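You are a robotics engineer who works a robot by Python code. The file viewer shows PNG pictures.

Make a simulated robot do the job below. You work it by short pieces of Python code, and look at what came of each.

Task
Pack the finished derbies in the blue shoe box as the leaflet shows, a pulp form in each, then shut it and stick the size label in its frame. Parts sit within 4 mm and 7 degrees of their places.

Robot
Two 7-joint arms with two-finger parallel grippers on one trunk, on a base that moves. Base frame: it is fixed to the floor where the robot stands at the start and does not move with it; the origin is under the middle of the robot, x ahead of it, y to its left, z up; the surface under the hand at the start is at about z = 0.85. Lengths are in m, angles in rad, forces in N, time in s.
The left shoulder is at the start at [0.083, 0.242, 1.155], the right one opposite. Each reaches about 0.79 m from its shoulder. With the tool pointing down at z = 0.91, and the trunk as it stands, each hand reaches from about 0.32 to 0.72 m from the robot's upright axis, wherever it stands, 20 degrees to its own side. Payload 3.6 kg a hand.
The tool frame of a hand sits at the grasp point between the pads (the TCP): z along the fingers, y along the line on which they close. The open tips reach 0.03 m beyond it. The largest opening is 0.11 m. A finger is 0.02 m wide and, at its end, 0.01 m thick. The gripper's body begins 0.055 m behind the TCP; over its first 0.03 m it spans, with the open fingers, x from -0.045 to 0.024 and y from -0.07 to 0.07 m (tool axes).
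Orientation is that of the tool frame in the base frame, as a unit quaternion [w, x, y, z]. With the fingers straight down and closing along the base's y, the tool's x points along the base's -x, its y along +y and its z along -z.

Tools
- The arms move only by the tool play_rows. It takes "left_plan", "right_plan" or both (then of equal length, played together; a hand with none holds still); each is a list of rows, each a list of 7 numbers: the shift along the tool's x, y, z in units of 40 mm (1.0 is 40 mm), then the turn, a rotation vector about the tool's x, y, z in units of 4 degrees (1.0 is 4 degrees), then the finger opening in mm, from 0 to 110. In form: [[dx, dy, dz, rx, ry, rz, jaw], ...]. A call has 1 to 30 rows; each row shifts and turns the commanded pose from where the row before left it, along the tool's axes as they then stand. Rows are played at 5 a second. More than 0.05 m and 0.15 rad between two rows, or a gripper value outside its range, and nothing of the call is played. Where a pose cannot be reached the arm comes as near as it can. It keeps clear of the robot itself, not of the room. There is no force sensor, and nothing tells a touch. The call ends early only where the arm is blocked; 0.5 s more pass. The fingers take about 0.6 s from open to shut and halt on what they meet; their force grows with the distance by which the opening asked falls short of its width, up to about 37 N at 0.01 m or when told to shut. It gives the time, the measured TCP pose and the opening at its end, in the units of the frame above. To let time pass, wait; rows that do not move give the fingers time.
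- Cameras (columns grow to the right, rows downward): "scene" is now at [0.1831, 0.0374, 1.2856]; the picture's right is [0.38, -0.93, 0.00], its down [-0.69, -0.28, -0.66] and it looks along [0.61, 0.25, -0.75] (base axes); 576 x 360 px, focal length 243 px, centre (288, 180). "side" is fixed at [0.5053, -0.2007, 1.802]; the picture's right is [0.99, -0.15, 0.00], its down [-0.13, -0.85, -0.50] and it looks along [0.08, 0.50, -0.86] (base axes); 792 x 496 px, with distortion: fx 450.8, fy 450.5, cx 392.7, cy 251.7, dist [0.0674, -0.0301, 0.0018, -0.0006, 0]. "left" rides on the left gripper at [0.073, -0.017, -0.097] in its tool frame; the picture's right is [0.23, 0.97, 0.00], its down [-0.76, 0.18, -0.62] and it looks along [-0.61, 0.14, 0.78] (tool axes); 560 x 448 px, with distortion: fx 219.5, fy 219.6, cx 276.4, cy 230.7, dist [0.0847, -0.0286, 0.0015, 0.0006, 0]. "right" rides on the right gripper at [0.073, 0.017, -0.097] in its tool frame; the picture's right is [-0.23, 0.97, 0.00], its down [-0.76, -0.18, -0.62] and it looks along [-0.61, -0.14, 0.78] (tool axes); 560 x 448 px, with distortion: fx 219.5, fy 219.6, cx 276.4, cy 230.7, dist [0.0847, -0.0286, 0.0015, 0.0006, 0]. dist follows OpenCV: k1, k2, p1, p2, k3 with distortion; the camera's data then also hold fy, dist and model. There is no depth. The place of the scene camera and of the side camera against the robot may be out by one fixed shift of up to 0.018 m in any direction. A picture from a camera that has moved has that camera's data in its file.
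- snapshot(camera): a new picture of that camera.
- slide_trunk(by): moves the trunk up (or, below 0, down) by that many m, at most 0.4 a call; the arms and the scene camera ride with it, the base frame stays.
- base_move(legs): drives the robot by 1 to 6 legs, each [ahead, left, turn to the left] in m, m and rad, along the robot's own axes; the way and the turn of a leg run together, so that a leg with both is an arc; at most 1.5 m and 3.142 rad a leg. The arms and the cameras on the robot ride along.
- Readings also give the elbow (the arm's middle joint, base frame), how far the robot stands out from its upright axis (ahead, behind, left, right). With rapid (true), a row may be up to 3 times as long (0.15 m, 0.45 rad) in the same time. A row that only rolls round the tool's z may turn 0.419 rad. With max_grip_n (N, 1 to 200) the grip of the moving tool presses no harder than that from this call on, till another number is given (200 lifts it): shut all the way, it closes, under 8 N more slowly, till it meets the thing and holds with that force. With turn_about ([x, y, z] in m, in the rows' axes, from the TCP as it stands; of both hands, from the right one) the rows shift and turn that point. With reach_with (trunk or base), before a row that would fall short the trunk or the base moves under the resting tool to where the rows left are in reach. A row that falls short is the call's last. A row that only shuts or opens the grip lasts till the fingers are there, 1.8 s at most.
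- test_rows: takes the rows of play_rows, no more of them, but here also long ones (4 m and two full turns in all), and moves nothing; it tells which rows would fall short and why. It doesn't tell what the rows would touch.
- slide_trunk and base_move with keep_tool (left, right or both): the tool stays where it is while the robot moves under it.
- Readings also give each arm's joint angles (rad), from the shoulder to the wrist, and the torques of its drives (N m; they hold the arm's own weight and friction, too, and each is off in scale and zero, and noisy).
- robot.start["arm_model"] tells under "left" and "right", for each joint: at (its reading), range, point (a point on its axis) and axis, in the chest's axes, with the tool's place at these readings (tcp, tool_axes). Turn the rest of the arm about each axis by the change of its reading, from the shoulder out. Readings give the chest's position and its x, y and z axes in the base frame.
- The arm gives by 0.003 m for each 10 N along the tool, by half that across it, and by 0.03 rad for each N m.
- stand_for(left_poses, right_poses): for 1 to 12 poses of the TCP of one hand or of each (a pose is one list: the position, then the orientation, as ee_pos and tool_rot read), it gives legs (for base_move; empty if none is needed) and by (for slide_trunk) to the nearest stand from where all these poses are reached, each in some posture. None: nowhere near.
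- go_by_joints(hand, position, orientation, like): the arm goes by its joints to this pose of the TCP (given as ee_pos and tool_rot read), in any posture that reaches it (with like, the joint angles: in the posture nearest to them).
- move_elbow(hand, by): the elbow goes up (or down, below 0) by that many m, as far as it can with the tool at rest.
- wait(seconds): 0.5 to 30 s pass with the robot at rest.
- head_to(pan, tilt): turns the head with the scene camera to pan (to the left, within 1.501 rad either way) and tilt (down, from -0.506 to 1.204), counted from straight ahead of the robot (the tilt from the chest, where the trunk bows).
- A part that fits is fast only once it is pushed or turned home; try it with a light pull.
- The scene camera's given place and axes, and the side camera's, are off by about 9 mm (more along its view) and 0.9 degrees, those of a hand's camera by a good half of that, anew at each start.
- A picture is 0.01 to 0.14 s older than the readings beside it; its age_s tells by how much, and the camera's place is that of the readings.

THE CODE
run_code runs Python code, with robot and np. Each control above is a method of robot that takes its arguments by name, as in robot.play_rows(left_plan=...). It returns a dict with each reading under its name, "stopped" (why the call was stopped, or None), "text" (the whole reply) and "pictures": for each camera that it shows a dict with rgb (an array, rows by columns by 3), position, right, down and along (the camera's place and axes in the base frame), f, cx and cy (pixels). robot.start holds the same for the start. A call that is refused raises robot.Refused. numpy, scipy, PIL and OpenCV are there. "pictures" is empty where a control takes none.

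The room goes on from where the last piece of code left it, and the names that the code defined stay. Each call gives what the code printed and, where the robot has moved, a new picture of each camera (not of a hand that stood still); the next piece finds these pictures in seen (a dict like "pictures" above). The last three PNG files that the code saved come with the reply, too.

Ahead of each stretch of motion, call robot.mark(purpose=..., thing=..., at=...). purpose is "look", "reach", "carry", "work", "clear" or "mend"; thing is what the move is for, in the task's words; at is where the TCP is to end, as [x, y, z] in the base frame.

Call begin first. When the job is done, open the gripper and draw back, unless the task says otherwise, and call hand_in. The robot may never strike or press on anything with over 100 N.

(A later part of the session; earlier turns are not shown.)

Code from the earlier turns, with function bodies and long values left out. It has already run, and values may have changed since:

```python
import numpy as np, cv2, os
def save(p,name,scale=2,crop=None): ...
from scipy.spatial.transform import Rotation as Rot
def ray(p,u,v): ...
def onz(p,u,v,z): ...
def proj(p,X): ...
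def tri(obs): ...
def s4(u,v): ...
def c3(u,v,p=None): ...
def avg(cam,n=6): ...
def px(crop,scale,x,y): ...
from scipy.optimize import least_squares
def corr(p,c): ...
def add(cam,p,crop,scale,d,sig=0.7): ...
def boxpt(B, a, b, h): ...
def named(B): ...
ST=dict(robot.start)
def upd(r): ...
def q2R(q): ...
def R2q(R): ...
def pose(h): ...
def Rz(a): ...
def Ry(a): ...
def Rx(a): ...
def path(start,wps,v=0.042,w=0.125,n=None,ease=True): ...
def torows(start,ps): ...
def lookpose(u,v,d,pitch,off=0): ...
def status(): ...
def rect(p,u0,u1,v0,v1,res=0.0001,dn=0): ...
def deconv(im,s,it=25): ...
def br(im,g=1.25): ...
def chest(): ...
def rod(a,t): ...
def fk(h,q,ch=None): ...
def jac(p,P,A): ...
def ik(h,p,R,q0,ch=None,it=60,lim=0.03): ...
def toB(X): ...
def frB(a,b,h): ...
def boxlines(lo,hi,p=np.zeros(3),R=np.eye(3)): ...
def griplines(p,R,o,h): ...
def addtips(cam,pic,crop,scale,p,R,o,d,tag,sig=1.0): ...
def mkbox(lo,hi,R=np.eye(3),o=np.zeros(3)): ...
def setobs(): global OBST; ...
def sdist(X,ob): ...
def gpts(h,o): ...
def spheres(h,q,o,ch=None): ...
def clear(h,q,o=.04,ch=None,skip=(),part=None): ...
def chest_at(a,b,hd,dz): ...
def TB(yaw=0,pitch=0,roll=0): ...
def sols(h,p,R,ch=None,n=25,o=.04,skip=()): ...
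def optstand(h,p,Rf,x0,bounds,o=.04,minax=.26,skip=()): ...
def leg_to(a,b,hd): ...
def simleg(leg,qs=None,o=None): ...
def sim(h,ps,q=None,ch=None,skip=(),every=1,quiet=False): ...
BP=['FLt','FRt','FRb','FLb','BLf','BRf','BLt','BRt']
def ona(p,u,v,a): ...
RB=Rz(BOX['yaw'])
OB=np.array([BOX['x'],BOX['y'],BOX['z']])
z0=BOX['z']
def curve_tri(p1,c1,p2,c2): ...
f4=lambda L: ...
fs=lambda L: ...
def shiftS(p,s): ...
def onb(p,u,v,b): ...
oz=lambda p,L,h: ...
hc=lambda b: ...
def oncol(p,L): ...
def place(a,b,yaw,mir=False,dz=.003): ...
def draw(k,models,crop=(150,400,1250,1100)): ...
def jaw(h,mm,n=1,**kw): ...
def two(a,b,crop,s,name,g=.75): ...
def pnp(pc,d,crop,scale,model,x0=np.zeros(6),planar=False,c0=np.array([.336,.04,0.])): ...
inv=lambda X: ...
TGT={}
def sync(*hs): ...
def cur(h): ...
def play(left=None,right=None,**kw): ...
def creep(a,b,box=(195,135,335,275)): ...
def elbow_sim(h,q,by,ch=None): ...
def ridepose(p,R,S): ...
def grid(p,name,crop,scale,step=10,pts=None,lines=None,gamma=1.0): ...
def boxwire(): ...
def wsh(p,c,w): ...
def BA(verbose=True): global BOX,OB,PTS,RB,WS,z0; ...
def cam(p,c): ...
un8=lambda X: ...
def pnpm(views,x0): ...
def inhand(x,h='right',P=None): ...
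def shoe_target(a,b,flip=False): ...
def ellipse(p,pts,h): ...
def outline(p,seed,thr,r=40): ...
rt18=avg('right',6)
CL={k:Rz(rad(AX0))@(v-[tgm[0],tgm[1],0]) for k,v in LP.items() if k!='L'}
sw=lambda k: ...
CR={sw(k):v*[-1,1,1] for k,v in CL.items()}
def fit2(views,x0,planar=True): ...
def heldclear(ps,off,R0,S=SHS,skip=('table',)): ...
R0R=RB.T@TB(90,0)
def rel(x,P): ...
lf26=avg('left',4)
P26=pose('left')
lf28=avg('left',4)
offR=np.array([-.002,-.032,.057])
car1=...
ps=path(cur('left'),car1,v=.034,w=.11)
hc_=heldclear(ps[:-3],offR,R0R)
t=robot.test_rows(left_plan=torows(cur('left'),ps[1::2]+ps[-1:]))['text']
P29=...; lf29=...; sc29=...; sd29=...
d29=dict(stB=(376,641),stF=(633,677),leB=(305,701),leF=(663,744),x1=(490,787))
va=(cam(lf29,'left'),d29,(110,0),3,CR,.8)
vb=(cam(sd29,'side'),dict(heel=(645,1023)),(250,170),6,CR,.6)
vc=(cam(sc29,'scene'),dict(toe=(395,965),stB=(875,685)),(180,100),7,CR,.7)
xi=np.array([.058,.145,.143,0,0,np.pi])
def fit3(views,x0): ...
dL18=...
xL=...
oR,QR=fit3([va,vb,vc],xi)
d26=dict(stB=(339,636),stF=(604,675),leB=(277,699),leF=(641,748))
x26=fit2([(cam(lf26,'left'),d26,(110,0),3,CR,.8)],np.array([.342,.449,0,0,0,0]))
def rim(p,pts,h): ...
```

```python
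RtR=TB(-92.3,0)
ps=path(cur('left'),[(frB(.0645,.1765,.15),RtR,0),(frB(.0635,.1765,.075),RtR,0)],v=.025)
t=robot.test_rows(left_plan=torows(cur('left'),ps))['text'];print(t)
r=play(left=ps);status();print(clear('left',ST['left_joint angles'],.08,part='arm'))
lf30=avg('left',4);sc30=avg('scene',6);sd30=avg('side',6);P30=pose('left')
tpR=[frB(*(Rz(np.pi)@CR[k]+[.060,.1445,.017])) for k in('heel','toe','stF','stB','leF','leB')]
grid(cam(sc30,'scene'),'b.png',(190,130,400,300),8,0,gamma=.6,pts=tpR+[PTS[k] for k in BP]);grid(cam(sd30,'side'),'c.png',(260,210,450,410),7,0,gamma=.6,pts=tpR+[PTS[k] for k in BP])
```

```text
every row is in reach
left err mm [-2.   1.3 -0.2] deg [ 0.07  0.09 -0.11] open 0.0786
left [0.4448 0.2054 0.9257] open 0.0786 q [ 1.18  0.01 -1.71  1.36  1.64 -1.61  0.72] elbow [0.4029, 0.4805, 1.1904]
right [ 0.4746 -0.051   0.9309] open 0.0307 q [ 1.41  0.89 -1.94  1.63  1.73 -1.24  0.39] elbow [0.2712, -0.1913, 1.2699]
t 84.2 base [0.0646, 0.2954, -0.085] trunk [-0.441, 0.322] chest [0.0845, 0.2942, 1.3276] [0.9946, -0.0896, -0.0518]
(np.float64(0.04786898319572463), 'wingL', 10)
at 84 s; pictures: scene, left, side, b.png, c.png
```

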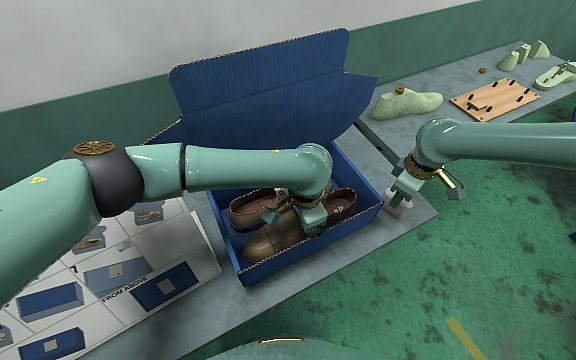

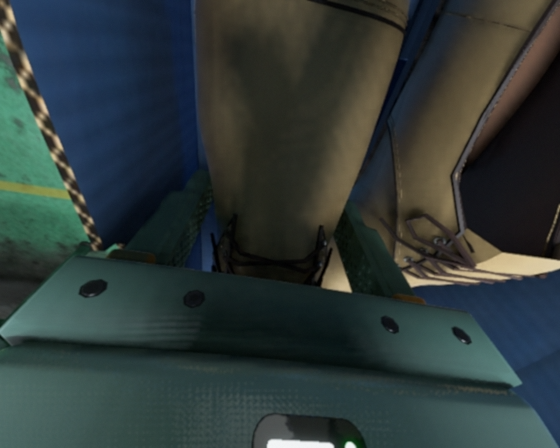

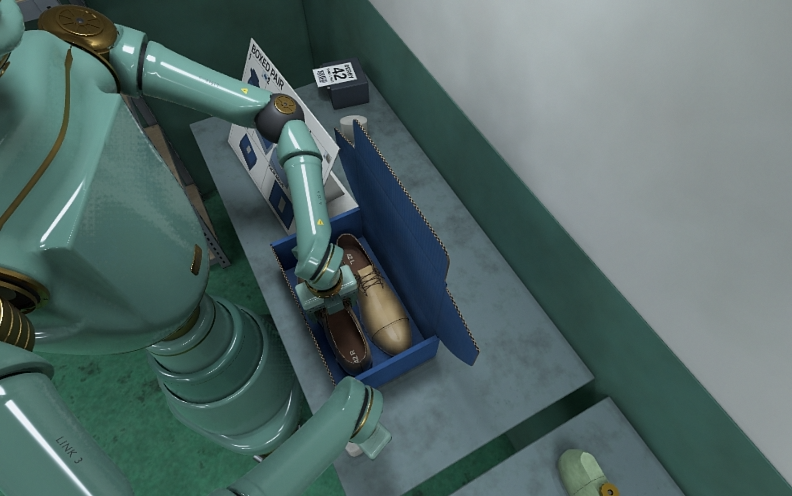

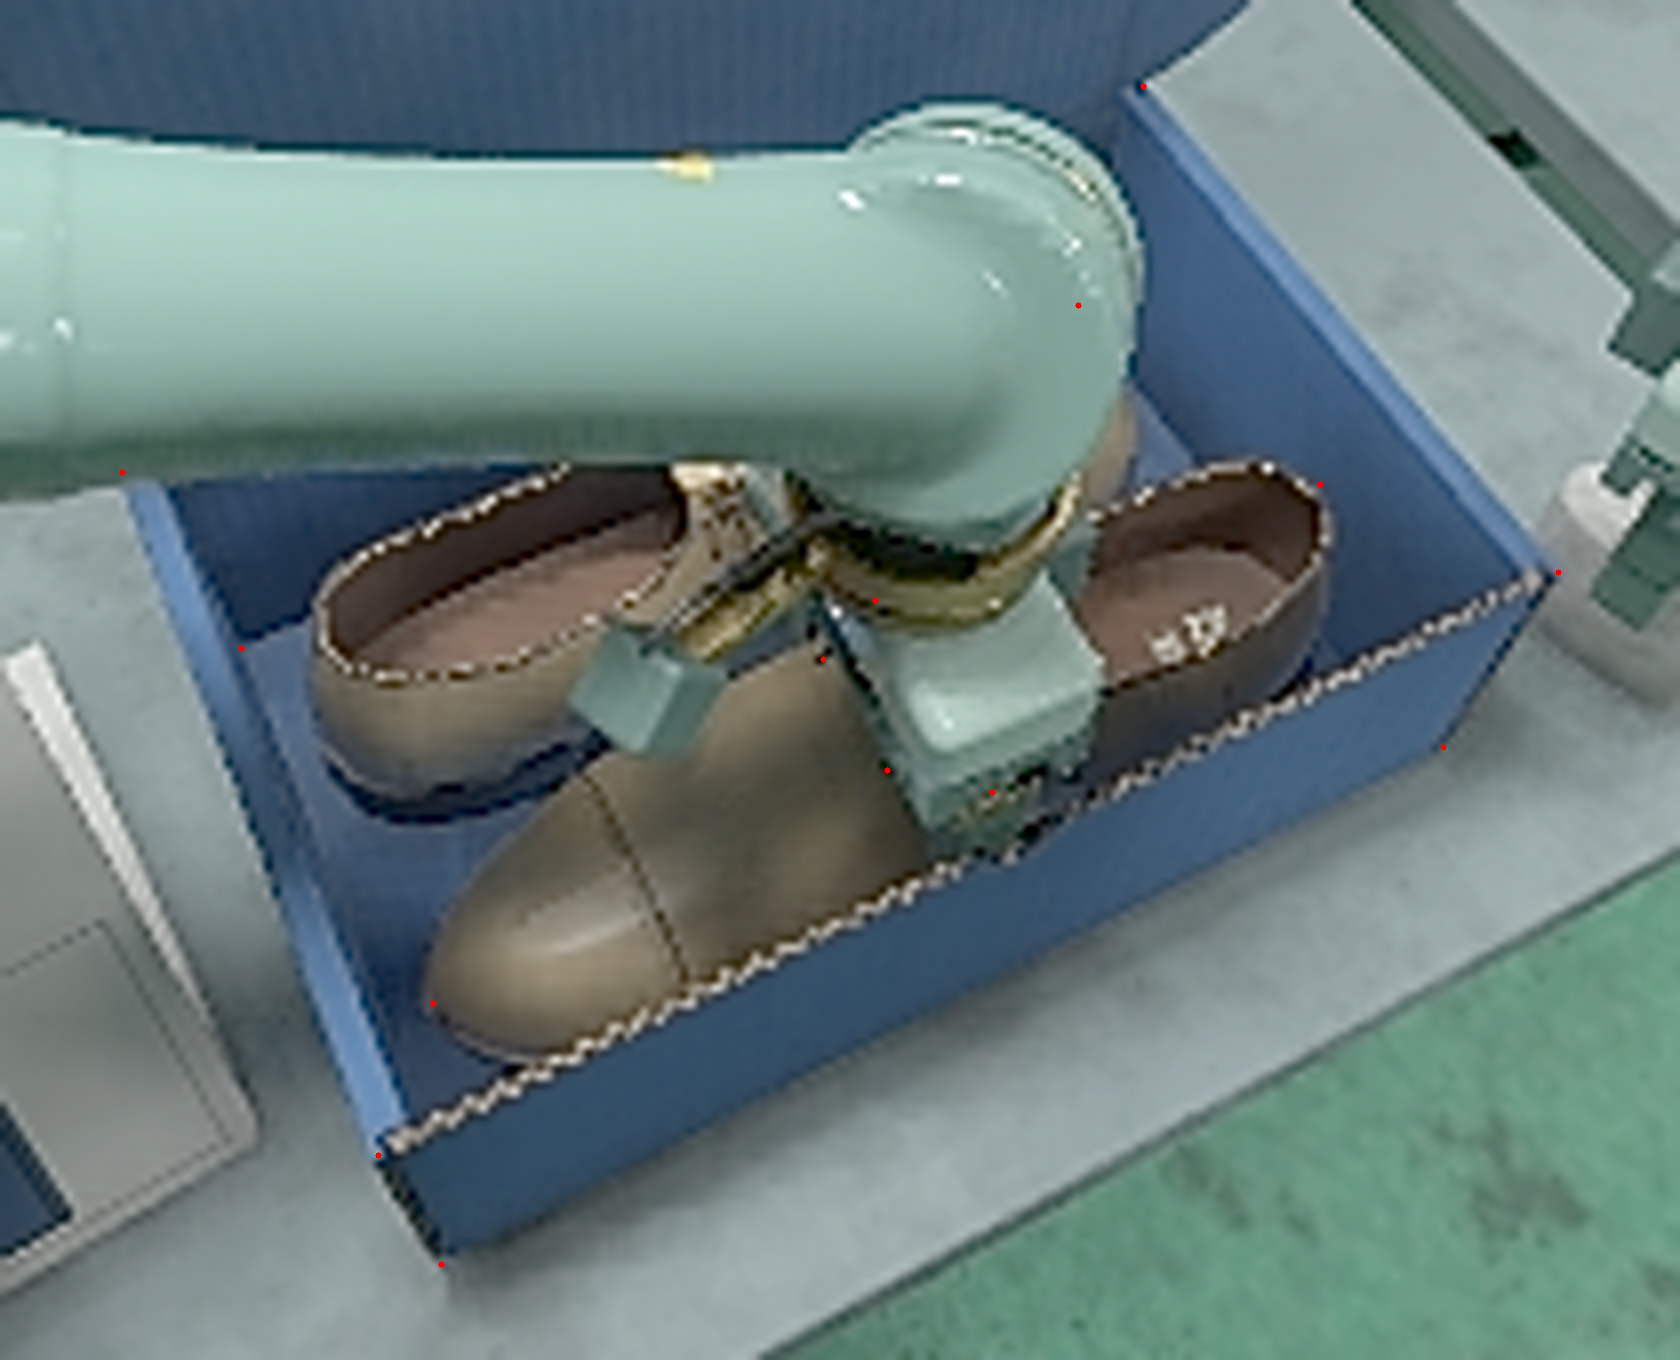

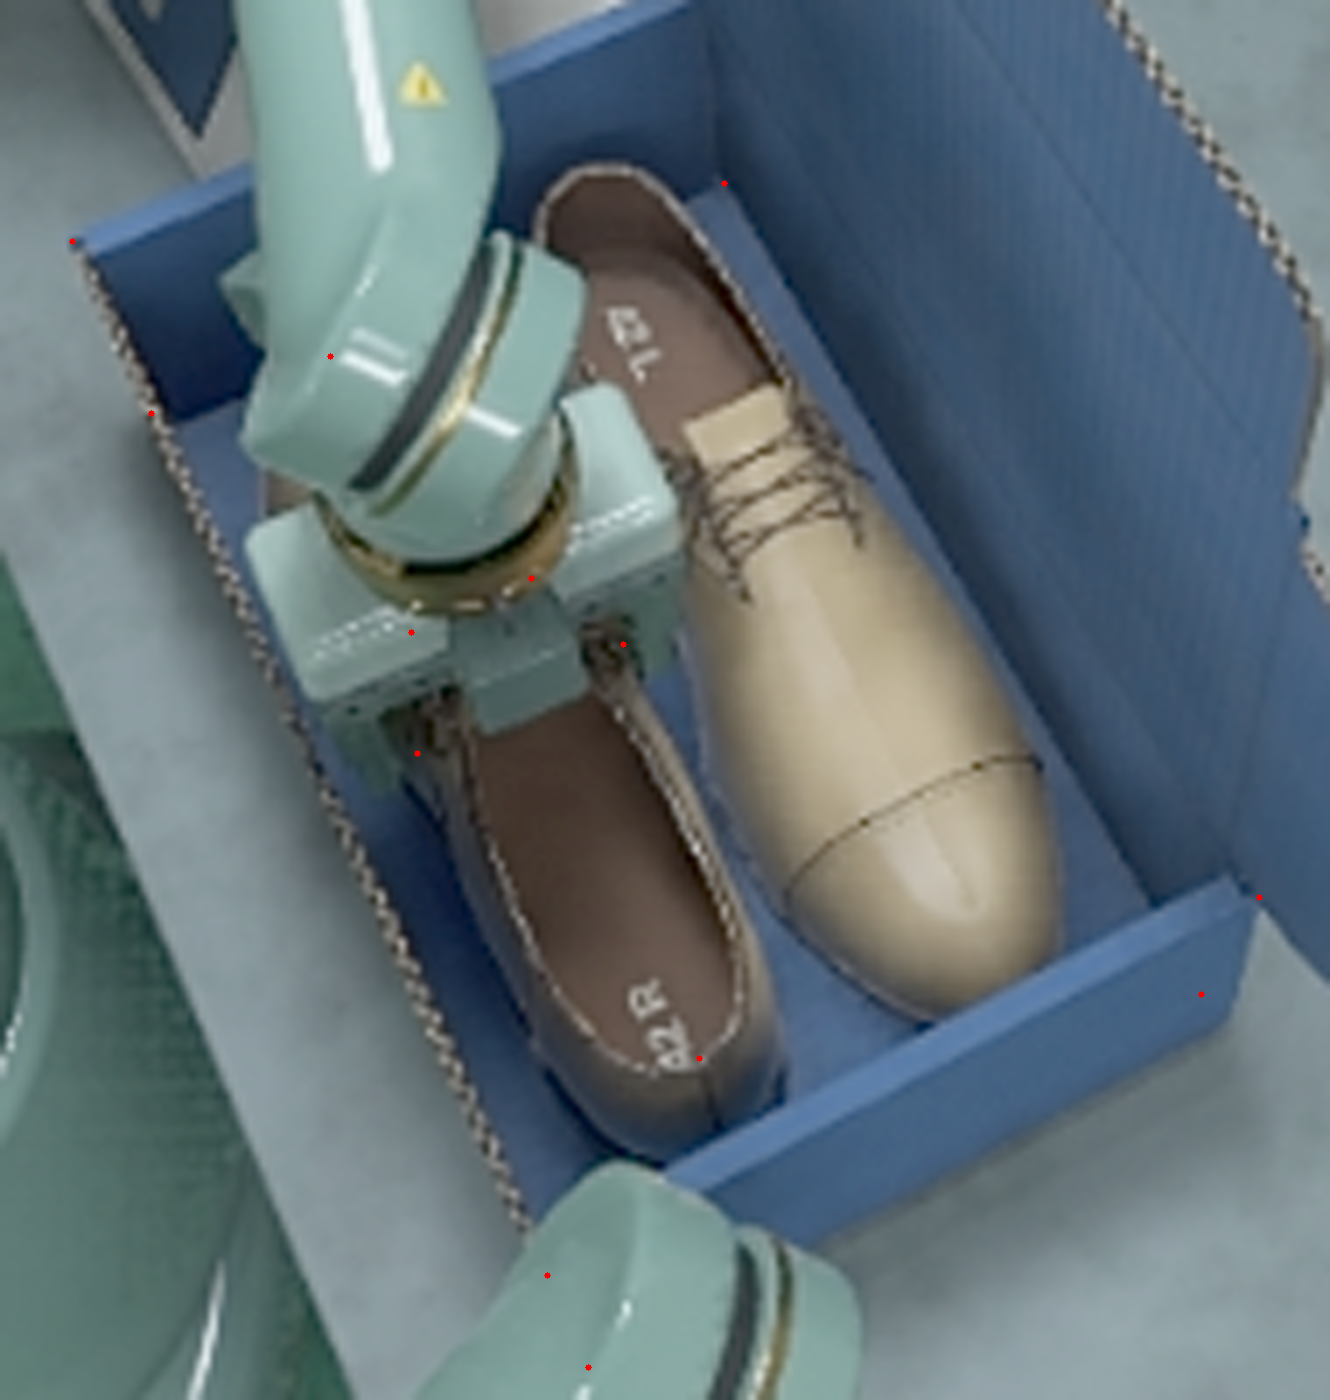

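```python
r=play(left=path(cur('left'),[(frB(.063,.1765,.061),RtR,0)],v=.007))
lf31=avg('left',3)
robot.mark(purpose='clear',thing='right derby',at=frB(.07,.20,.24).tolist())
jaw('left',86);lf32=avg('left',3);two(lf31,lf32,(110,0,430,290),3,'b.png',.5)
ps=path(cur('left'),[(frB(.063,.1765,.11),RtR,86),(frB(.066,.185,.17),RtR,86),(frB(.075,.225,.255),TB(-84,0),80)],v=.03)
r=play(left=ps)
lf33=avg('left',6);sd33=avg('side',6);sc33=avg('scene',6)
tpR=[frB(*(Rz(np.pi)@CR[k]+[.059,.1445,.003])) for k in('heel','toe','stF','stB','leF','leB','tgF','tgB')]
tpL=[frB(*(CL[k]+[.157,.2097,.003])) for k in('heel','toe','stF','stB','leF','leB','tgF','tgB')]
grid(cam(lf33,'left'),'a.png',(140,0,500,290),5,0,gamma=.6,pts=tpR+tpL+[PTS[k] for k in BP+['FRf']])
```

```text
left err mm [-1.4  0.9  0.8] deg [ 0.28 -0.21 -0.02] open 0.0786
left open 0.0858 None
left err mm [-1.3  0.7 -1.1] deg [-0.1   0.06 -0.08] open 0.0807
at 88 s; pictures: scene, left, side, b.png, a.png
```

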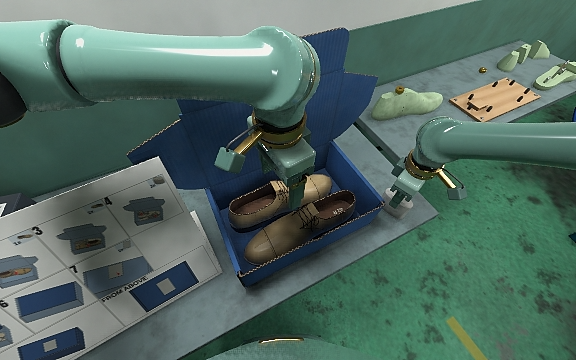

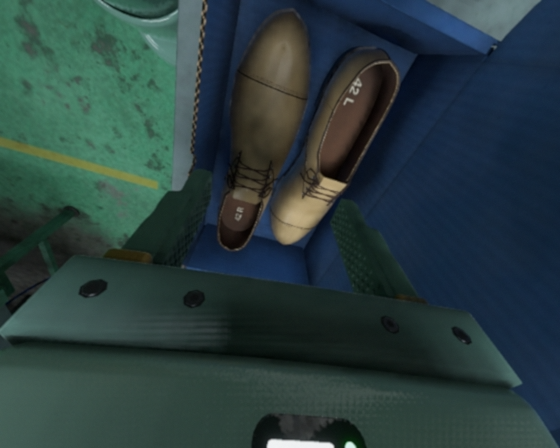

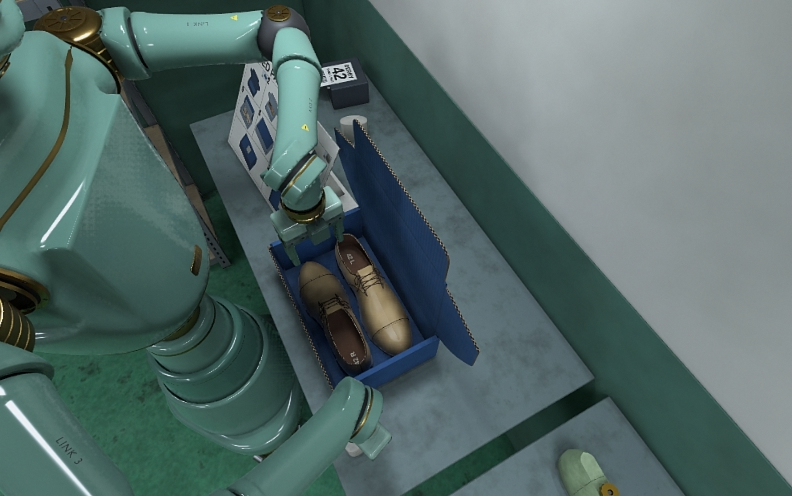

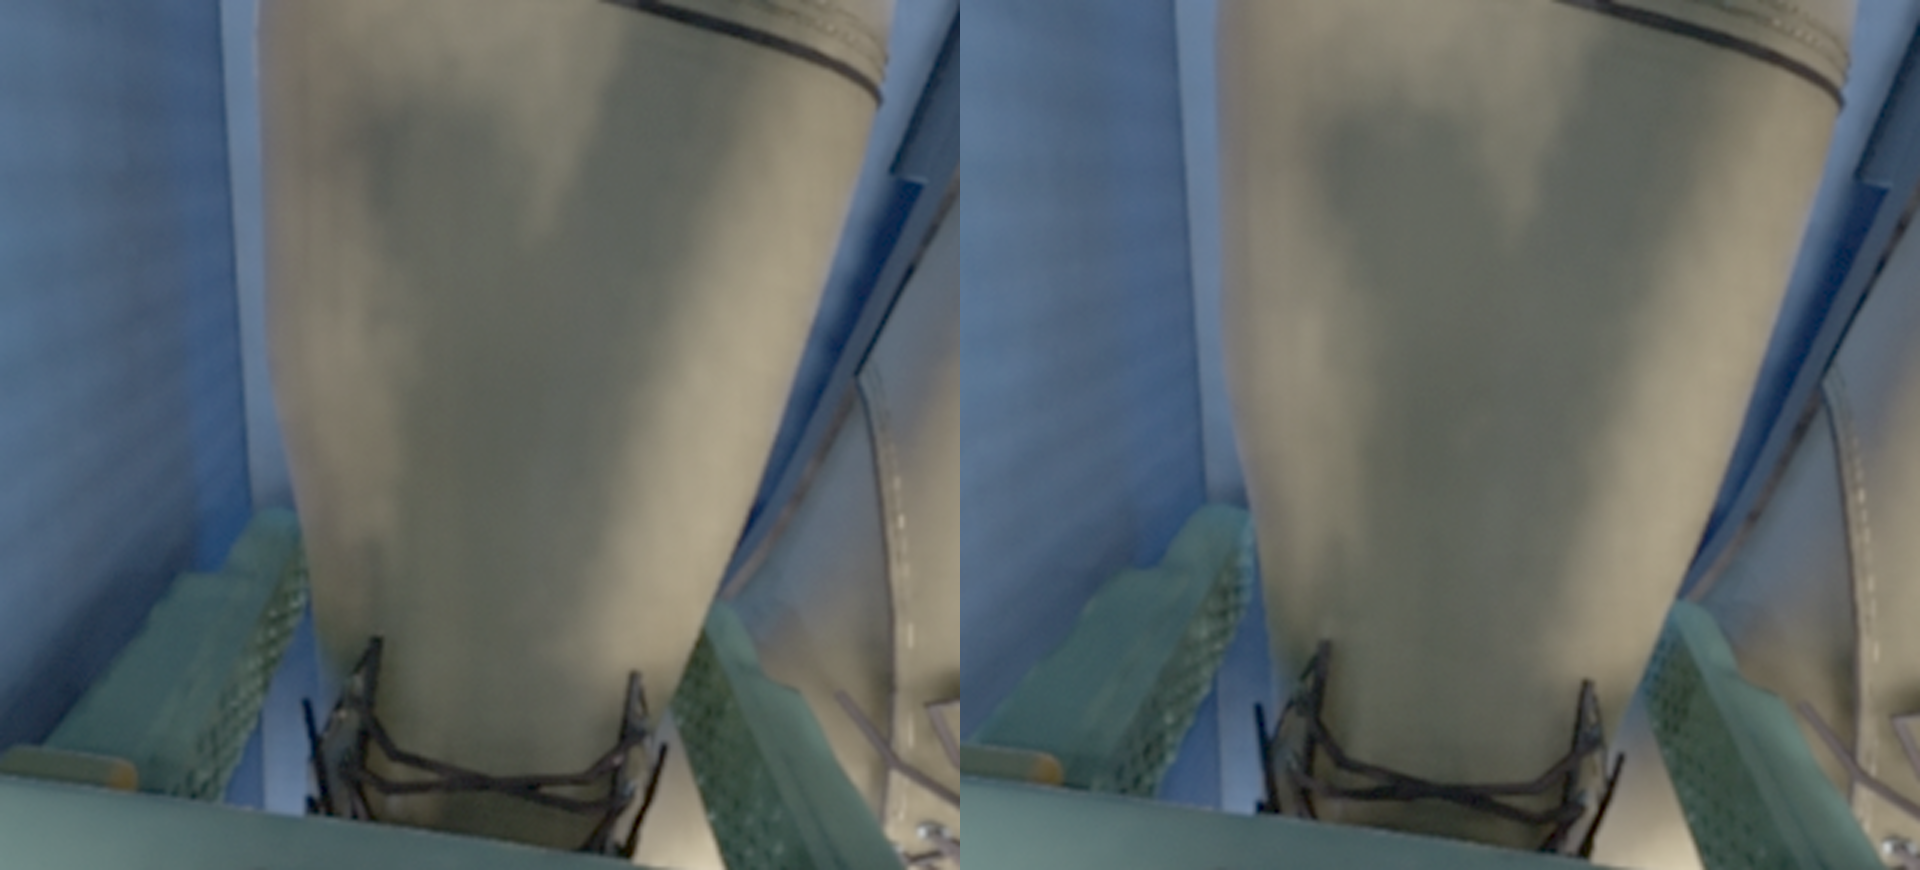

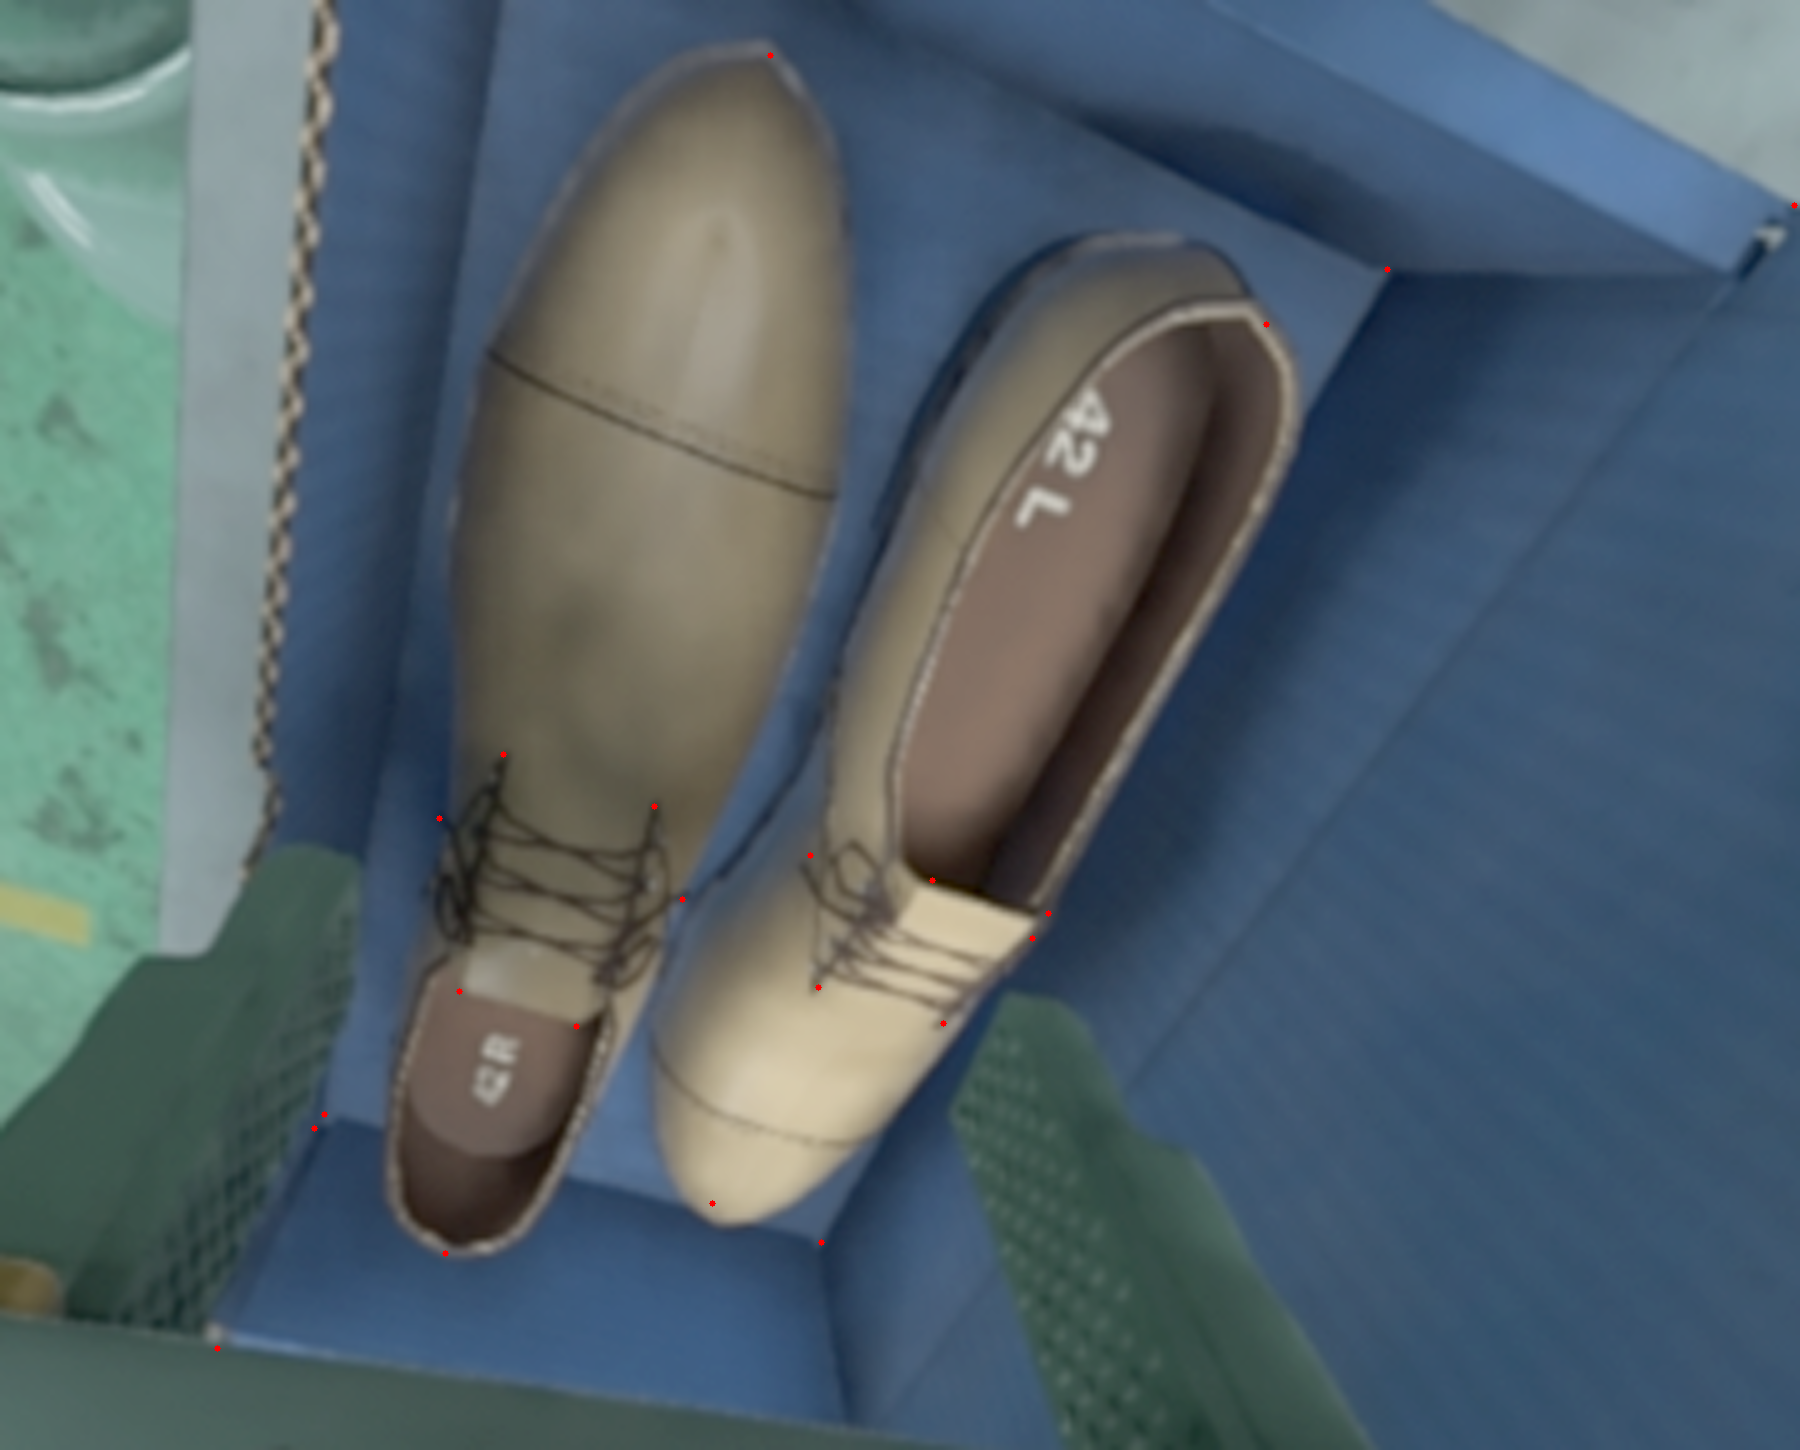

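```python
status()
sc=avg('scene',3); sd=avg('side',3); lf=avg('left',3); rt=avg('right',3)
save(sc,'sc.png',3); save(sd,'sd.png',2); save(rt,'rt.png',2)
```

```text
left [0.4406 0.2544 1.1048] open 0.0807 q [ 1.58  0.22 -1.62  1.79  2.1  -1.84  1.11] elbow [0.441, 0.5427, 1.3123]
right [ 0.4744 -0.0512  0.9308] open 0.0307 q [ 1.41  0.89 -1.94  1.63  1.73 -1.24  0.39] elbow [0.2712, -0.1913, 1.2699]
t 87.9 base [0.0646, 0.2953, -0.085] trunk [-0.441, 0.322] chest [0.085, 0.2931, 1.3263] [0.9946, -0.0896, -0.0519]
at 88 s; pictures: sc.png, sd.png, rt.png
```

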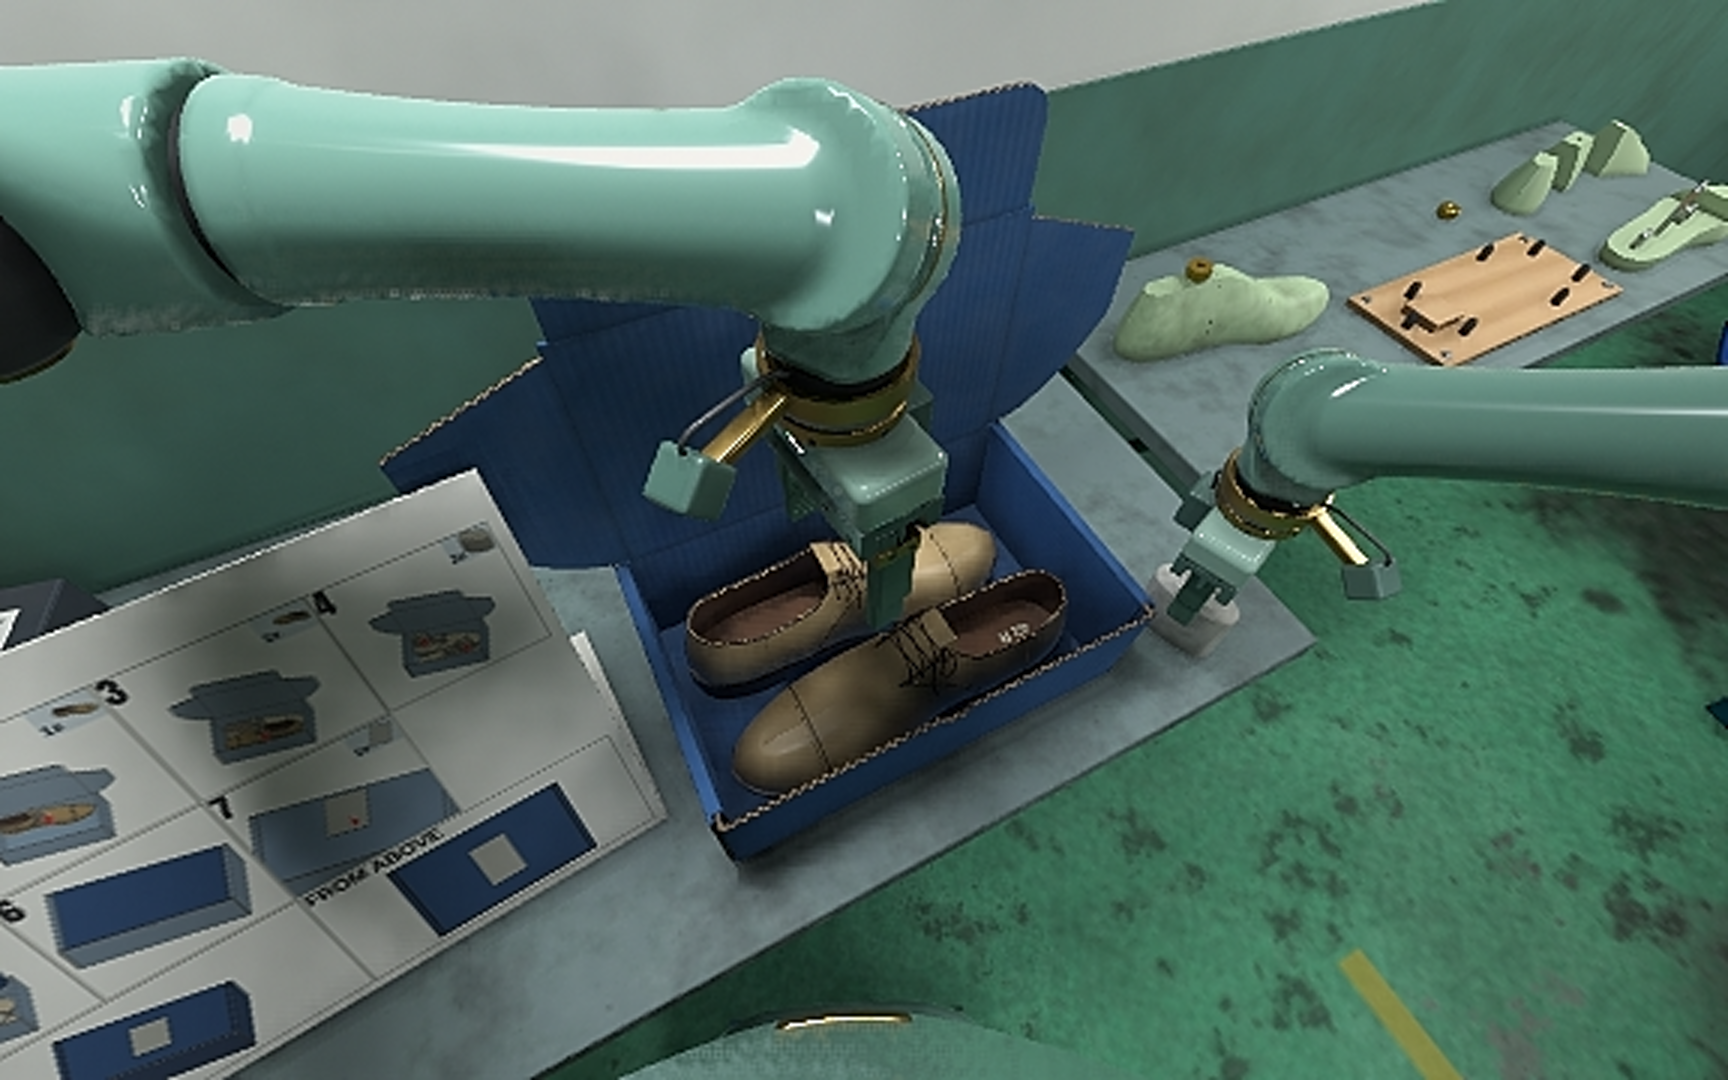

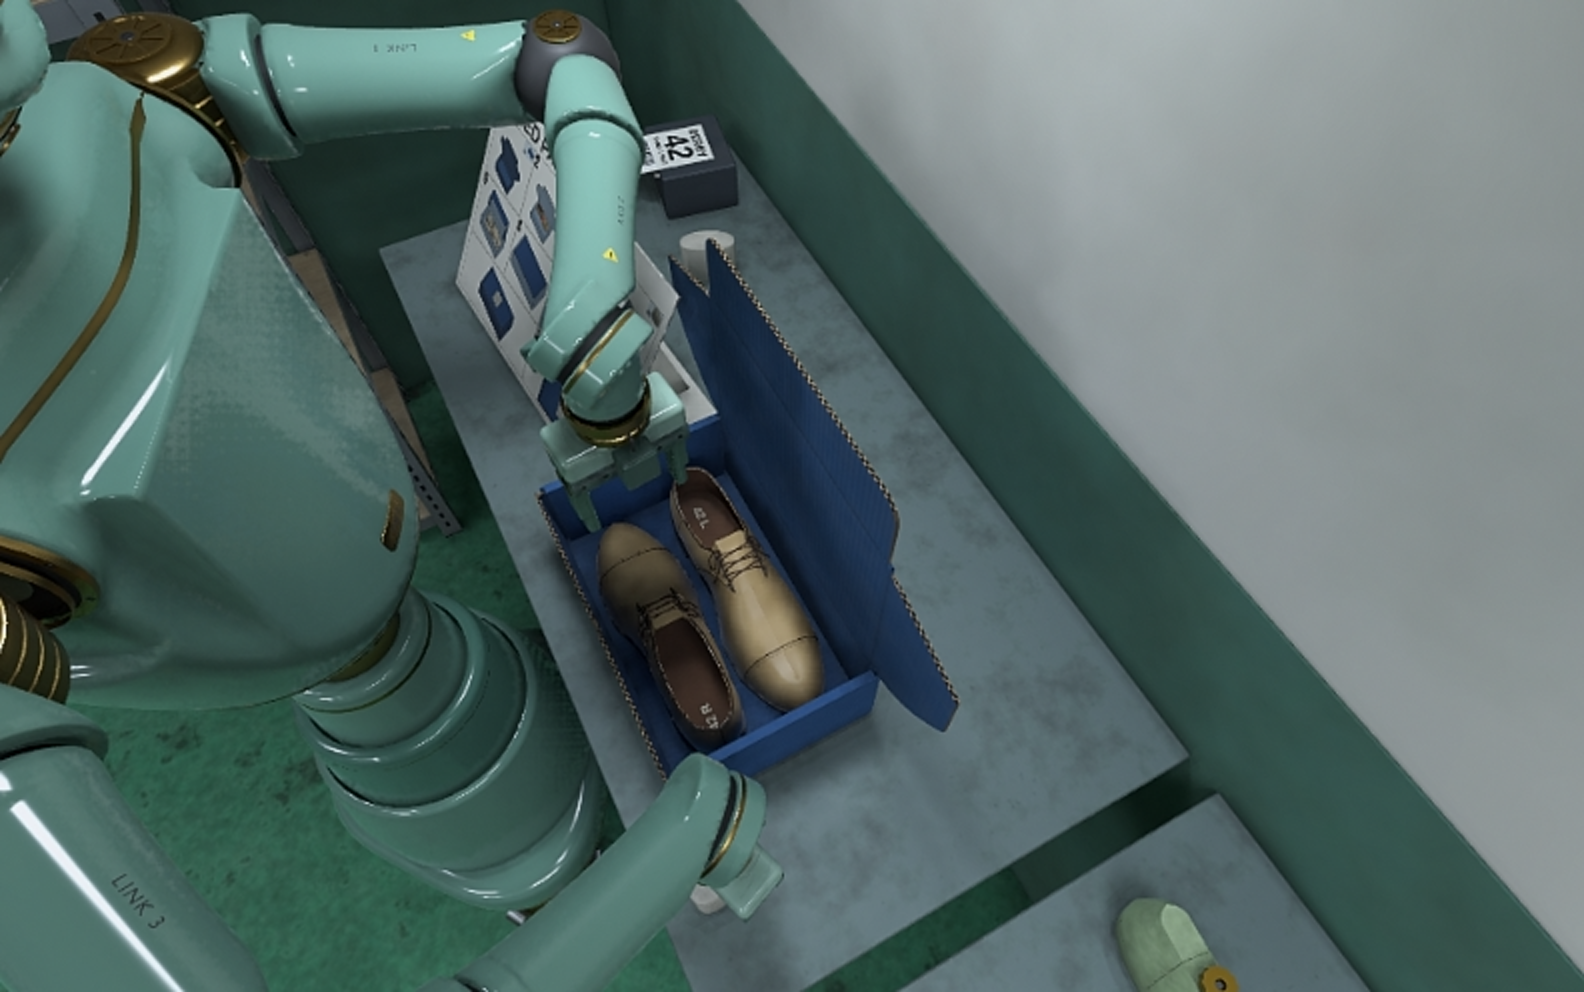

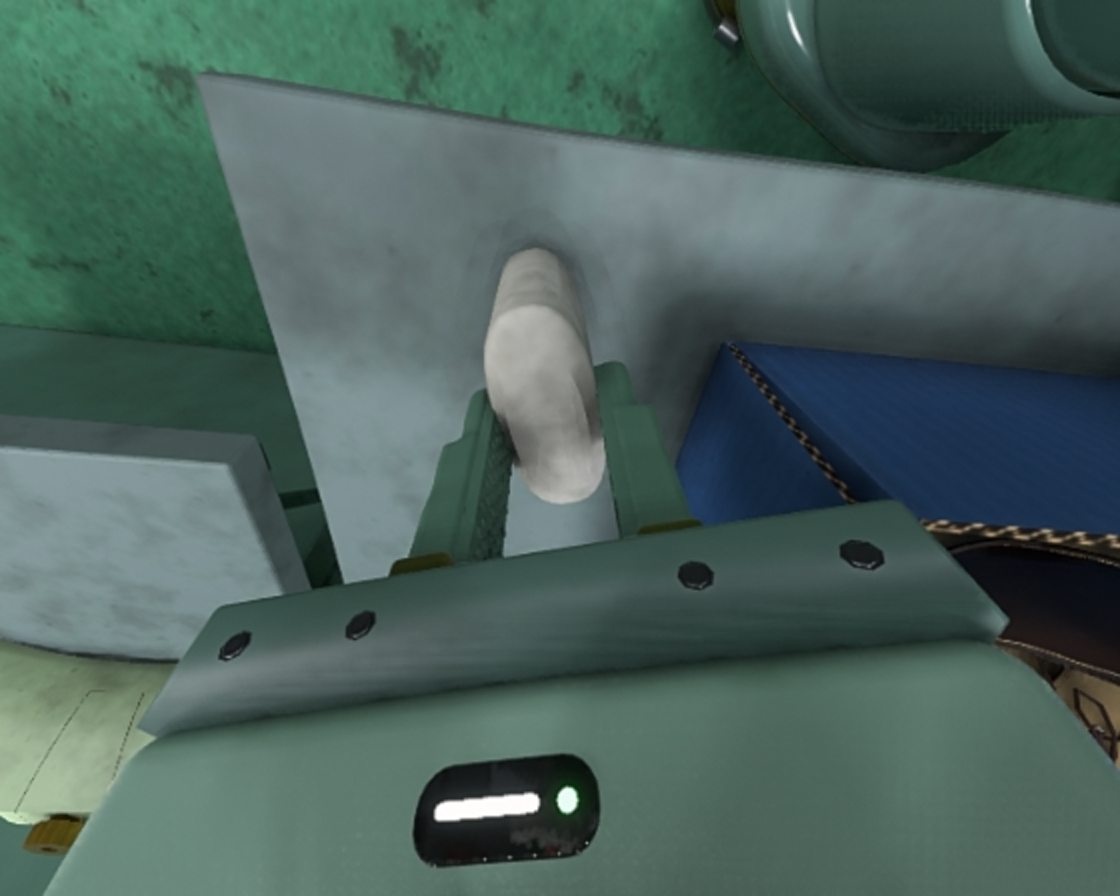

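```python
for k,o in OBST.items(): print(k,[np.round(x,3).tolist() for x in o])
print(toB(TGT['left'][0]),toB(TGT['right'][0]))
psL=path(cur('left'),[(frB(.075,.34,.32),TB(-70),75),(frB(.12,.52,.36),TB(-45),65),(frB(.27,.64,.34),TB(-10),60),(frB(.335,.654,.22),TB(0),60)])
psR=path(cur('right'),[(frB(.007,-.074,.15),TB(24),29),(frB(.012,-.06,.22),TB(40),29),(frB(.04,.02,.235),TB(70),29),(frB(.059,.082,.205),TB(90),29)],n=len(psL))
print(len(psL))
sim('left',psL); sim('right',psR)
grid(cam(sd,'side'),'g1.png',(320,95,390,160),12,0)
```

```text
lid [[0.215, 0.179, 0.262], [[1.0, 0.0, 0.0], [0.0, 1.0, 0.0], [0.0, 0.0, 1.0]], [0.003, 0.167, 0.148]]
wingR [[0.214, -0.041, 0.212], [[1.0, 0.0, 0.0], [0.0, 1.0, 0.0], [0.0, 0.0, 1.0]], [0.003, 0.053, 0.098]]
wingL [[0.214, 0.399, 0.212], [[1.0, 0.0, 0.0], [0.0, 1.0, 0.0], [0.0, 0.0, 1.0]], [0.003, 0.053, 0.098]]
wF [[0.002, 0.179, 0.058], [[1.0, 0.0, 0.0], [0.0, 1.0, 0.0], [0.0, 0.0, 1.0]], [0.002, 0.179, 0.058]]
wB [[0.214, 0.179, 0.058], [[1.0, 0.0, 0.0], [0.0, 1.0, 0.0], [0.0, 0.0, 1.0]], [0.002, 0.179, 0.058]]
wR [[0.108, 0.006, 0.058], [[1.0, 0.0, 0.0], [0.0, 1.0, 0.0], [0.0, 0.0, 1.0]], [0.108, 0.006, 0.058]]
wL [[0.108, 0.352, 0.058], [[1.0, 0.0, 0.0], [0.0, 1.0, 0.0], [0.0, 0.0, 1.0]], [0.108, 0.006, 0.058]]
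leaf [[0.114, 0.615, 0.133], [[0.088, 0.494, -0.865], [-0.996, 0.044, -0.077], [0.0, 0.868, 0.496]], [0.216, 0.154, 0.003]]
leafbase [[0.122, 0.61, 0.03], [[1.0, 0.0, 0.0], [0.0, 1.0, 0.0], [0.0, 0.0, 1.0]], [0.092, 0.21, 0.03]]
table [[0.214, 0.368, -0.015], [[1.0, 0.0, 0.0], [0.0, 1.0, 0.0], [0.0, 0.0, 1.0]], [0.276, 0.562, 0.015]]
table2 [[0.29, -0.72, -0.015], [[1.0, 0.0, 0.0], [0.0, 1.0, 0.0], [0.0, 0.0, 1.0]], [0.2, 0.48, 0.015]]
wall [[0.597, 0.0, 0.5], [[1.0, 0.0, 0.0], [0.0, 1.0, 0.0], [0.0, 0.0, 1.0]], [0.102, 2.0, 1.5]]
disp [[0.398, 0.835, 0.035], [[1.0, 0.0, 0.0], [0.0, 1.0, 0.0], [0.0, 0.0, 1.0]], [0.062, 0.065, 0.035]]
last [[0.325, -0.435, 0.06], [[1.0, 0.0, 0.0], [0.0, 1.0, 0.0], [0.0, 0.0, 1.0]], [0.065, 0.165, 0.06]]
shelf [[-0.79, 1.195, 0.175], [[1.0, 0.0, 0.0], [0.0, 1.0, 0.0], [0.0, 0.0, 1.0]], [0.61, 0.205, 1.025]]
[0.075 0.225 0.255] [ 0.008  -0.0747  0.082 ]
18
0 [0.073 0.241 0.266] [ 1.62  0.26 -1.62  1.86  2.13 -1.84  1.16] e0.000 clr 0.065 lid 74 elb [0.17 0.51 0.47]
1 [0.071 0.274 0.288] [ 1.69  0.36 -1.63  1.99  2.19 -1.84  1.26] e0.000 clr 0.083 lid 48 elb [0.18 0.54 0.49]
2 [0.071 0.309 0.307] [ 1.75  0.47 -1.63  2.1   2.25 -1.83  1.34] e0.000 clr 0.083 lid 48 elb [0.18 0.58 0.51]
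3 [0.076 0.346 0.322] [ 1.8   0.59 -1.63  2.2   2.3  -1.84  1.39] e0.000 clr 0.079 lid 48 elb [0.18 0.62 0.52]
4 [0.084 0.383 0.334] [ 1.85  0.73 -1.63  2.28  2.35 -1.85  1.43] e0.000 clr 0.083 wingL 18 elb [0.17 0.66 0.53]
5 [0.092 0.42  0.344] [ 1.9   0.87 -1.64  2.34  2.4  -1.88  1.45] e0.000 clr 0.078 wingL 22 elb [0.15 0.7  0.53]
6 [0.101 0.458 0.353] [ 1.95  1.02 -1.66  2.38  2.45 -1.92  1.46] e0.000 clr 0.076 wingL 22 elb [0.13 0.75 0.53]
7 [0.112 0.496 0.359] [ 1.99  1.16 -1.68  2.4   2.5  -1.99  1.46] e0.000 clr 0.079 leaf 22 elb [0.11 0.78 0.53]
8 [0.125 0.532 0.36 ] [ 2.02  1.3  -1.69  2.39  2.52 -2.05  1.46] e0.000 clr 0.072 leaf 22 elb [0.08 0.82 0.51]
9 [0.148 0.563 0.359] [ 2.02  1.4  -1.71  2.33  2.52 -2.11  1.46] e0.000 clr 0.062 leaf 22 elb [0.06 0.83 0.5 ]
10 [0.178 0.589 0.356] [ 2.01  1.45 -1.72  2.22  2.49 -2.14  1.43] e0.000 clr 0.058 leaf 23 elb [0.05 0.84 0.5 ]
11 [0.211 0.611 0.352] [ 1.99  1.46 -1.73  2.09  2.45 -2.14  1.4 ] e0.000 clr 0.053 leaf 11 elb [0.05 0.85 0.49]
12 [0.244 0.629 0.346] [ 1.97  1.44 -1.75  1.95  2.4  -2.11  1.38] e0.000 clr 0.061 leaf 11 elb [0.05 0.84 0.49]
13 [0.272 0.641 0.339] [ 1.94  1.41 -1.76  1.83  2.36 -2.07  1.38] e0.000 clr 0.077 leaf 11 elb [0.06 0.84 0.49]
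14 [0.298 0.65  0.312] [ 1.87  1.37 -1.78  1.72  2.26 -1.95  1.3 ] e0.000 clr 0.092 leaf 11 elb [0.07 0.83 0.49]
15 [0.315 0.654 0.276] [ 1.79  1.34 -1.8   1.64  2.17 -1.82  1.23] e0.000 clr 0.100 leaf 56 elb [0.08 0.82 0.48]
16 [0.329 0.655 0.239] [ 1.7   1.29 -1.82  1.56  2.11 -1.68  1.17] e0.000 clr 0.073 leaf 56 elb [0.09 0.81 0.48]
17 [0.335 0.654 0.22 ] [ 1.66  1.26 -1.83  1.51  2.08 -1.61  1.15] e0.000 clr 0.063 leaf 56 elb [0.1  0.8  0.47]
worst (np.float64(0.053499407996975785), 'leaf', 11)
0 [ 0.008 -0.075  0.095] [ 1.44  0.91 -1.94  1.66  1.75 -1.27  0.39] e0.000 clr 0.045 wR 18 elb [-0.24 -0.14  0.43]
1 [ 0.007 -0.074  0.122] [ 1.5   0.94 -1.93  1.72  1.79 -1.33  0.39] e0.000 clr 0.046 wR 18 elb [-0.24 -0.15  0.44]
2 [ 0.007 -0.074  0.149] [ 1.56  0.97 -1.92  1.76  1.85 -1.4   0.38] e0.000 clr 0.050 wR 22 elb [-0.25 -0.15  0.45]
3 [ 0.008 -0.072  0.174] [ 1.61  0.98 -1.91  1.8   1.9  -1.46  0.33] e0.000 clr 0.058 wF 22 elb [-0.25 -0.15  0.46]
4 [ 0.009 -0.068  0.198] [ 1.66  0.99 -1.9   1.83  1.96 -1.52  0.29] e0.000 clr 0.071 wF 22 elb [-0.25 -0.15  0.47]
5 [ 0.011 -0.063  0.215] [ 1.69  0.99 -1.89  1.85  2.   -1.57  0.24] e0.000 clr 0.083 wF 22 elb [-0.25 -0.15  0.48]
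6 [ 0.013 -0.057  0.222] [ 1.7   0.98 -1.88  1.86  2.02 -1.59  0.19] e0.000 clr 0.086 wR 22 elb [-0.25 -0.15  0.48]
7 [ 0.016 -0.048  0.226] [ 1.71  0.96 -1.87  1.87  2.02 -1.6   0.14] e0.000 clr 0.086 wR 22 elb [-0.25 -0.15  0.48]
8 [ 0.02  -0.037  0.229] [ 1.71  0.94 -1.86  1.88  2.03 -1.61  0.1 ] e0.000 clr 0.086 wR 22 elb [-0.24 -0.15  0.48]
9 [ 0.025 -0.024  0.232] [ 1.71  0.91 -1.85  1.89  2.04 -1.62  0.06] e0.000 clr 0.087 wR 22 elb [-0.23 -0.15  0.48]
10 [ 0.03  -0.01   0.233] [ 1.7   0.88 -1.84  1.9   2.04 -1.62  0.03] e0.000 clr 0.088 wR 22 elb [-0.22 -0.14  0.48]
11 [0.035 0.005 0.235] [ 1.7   0.84 -1.83  1.9   2.04 -1.63 -0.01] e0.000 clr 0.090 wR 23 elb [-0.21 -0.14  0.48]
12 [0.039 0.018 0.235] [ 1.69  0.81 -1.82  1.9   2.04 -1.63 -0.05] e0.000 clr 0.090 wR 11 elb [-0.2  -0.13  0.48]
13 [0.044 0.032 0.233] [ 1.68  0.77 -1.81  1.9   2.04 -1.63 -0.09] e0.000 clr 0.089 wR 11 elb [-0.19 -0.13  0.48]
14 [0.048 0.046 0.228] [ 1.67  0.73 -1.81  1.9   2.02 -1.63 -0.14] e0.000 clr 0.086 wR 11 elb [-0.18 -0.12  0.48]
15 [0.053 0.06  0.22 ] [ 1.64  0.69 -1.8   1.89  2.   -1.62 -0.18] e0.000 clr 0.080 wF 23 elb [-0.17 -0.12  0.47]
16 [0.057 0.075 0.21 ] [ 1.61  0.65 -1.8   1.88  1.97 -1.62 -0.23] e0.000 clr 0.073 wF 23 elb [-0.16 -0.11  0.46]
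17 [0.059 0.082 0.205] [ 1.6   0.63 -1.8   1.87  1.96 -1.61 -0.26] e0.000 clr 0.070 wF 23 elb [-0.15 -0.11  0.46]
worst (np.float64(0.04471612479455385), 'wR', 18)
at 88 s; pictures: g1.png
```

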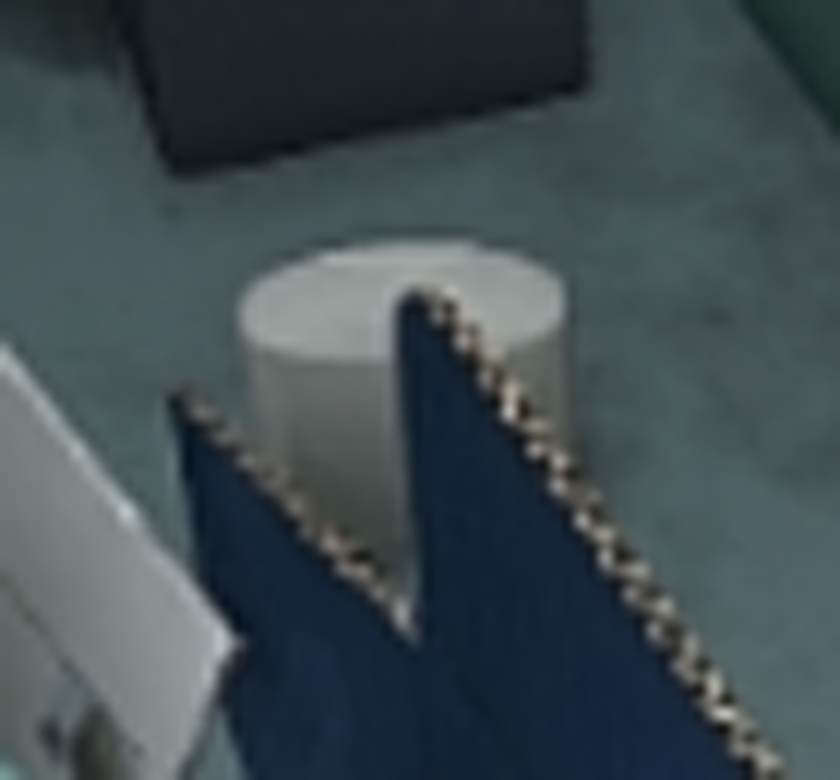

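```python
cr=(320,95,390,160)
pts=[px(cr,12,x,y) for x,y in [(238,315),(255,285),(300,262),(360,245),(430,239),(500,247),(550,268),(568,298),(550,325),(500,345),(380,361),(320,358),(265,342)]]
print(ellipse(cam(sd,'side'),pts,.063))
```

```text
(array([0.3404, 0.6571]), 75.1, 38.0, -22.9)
at 88 s; pictures: none, as the robot has not moved
```

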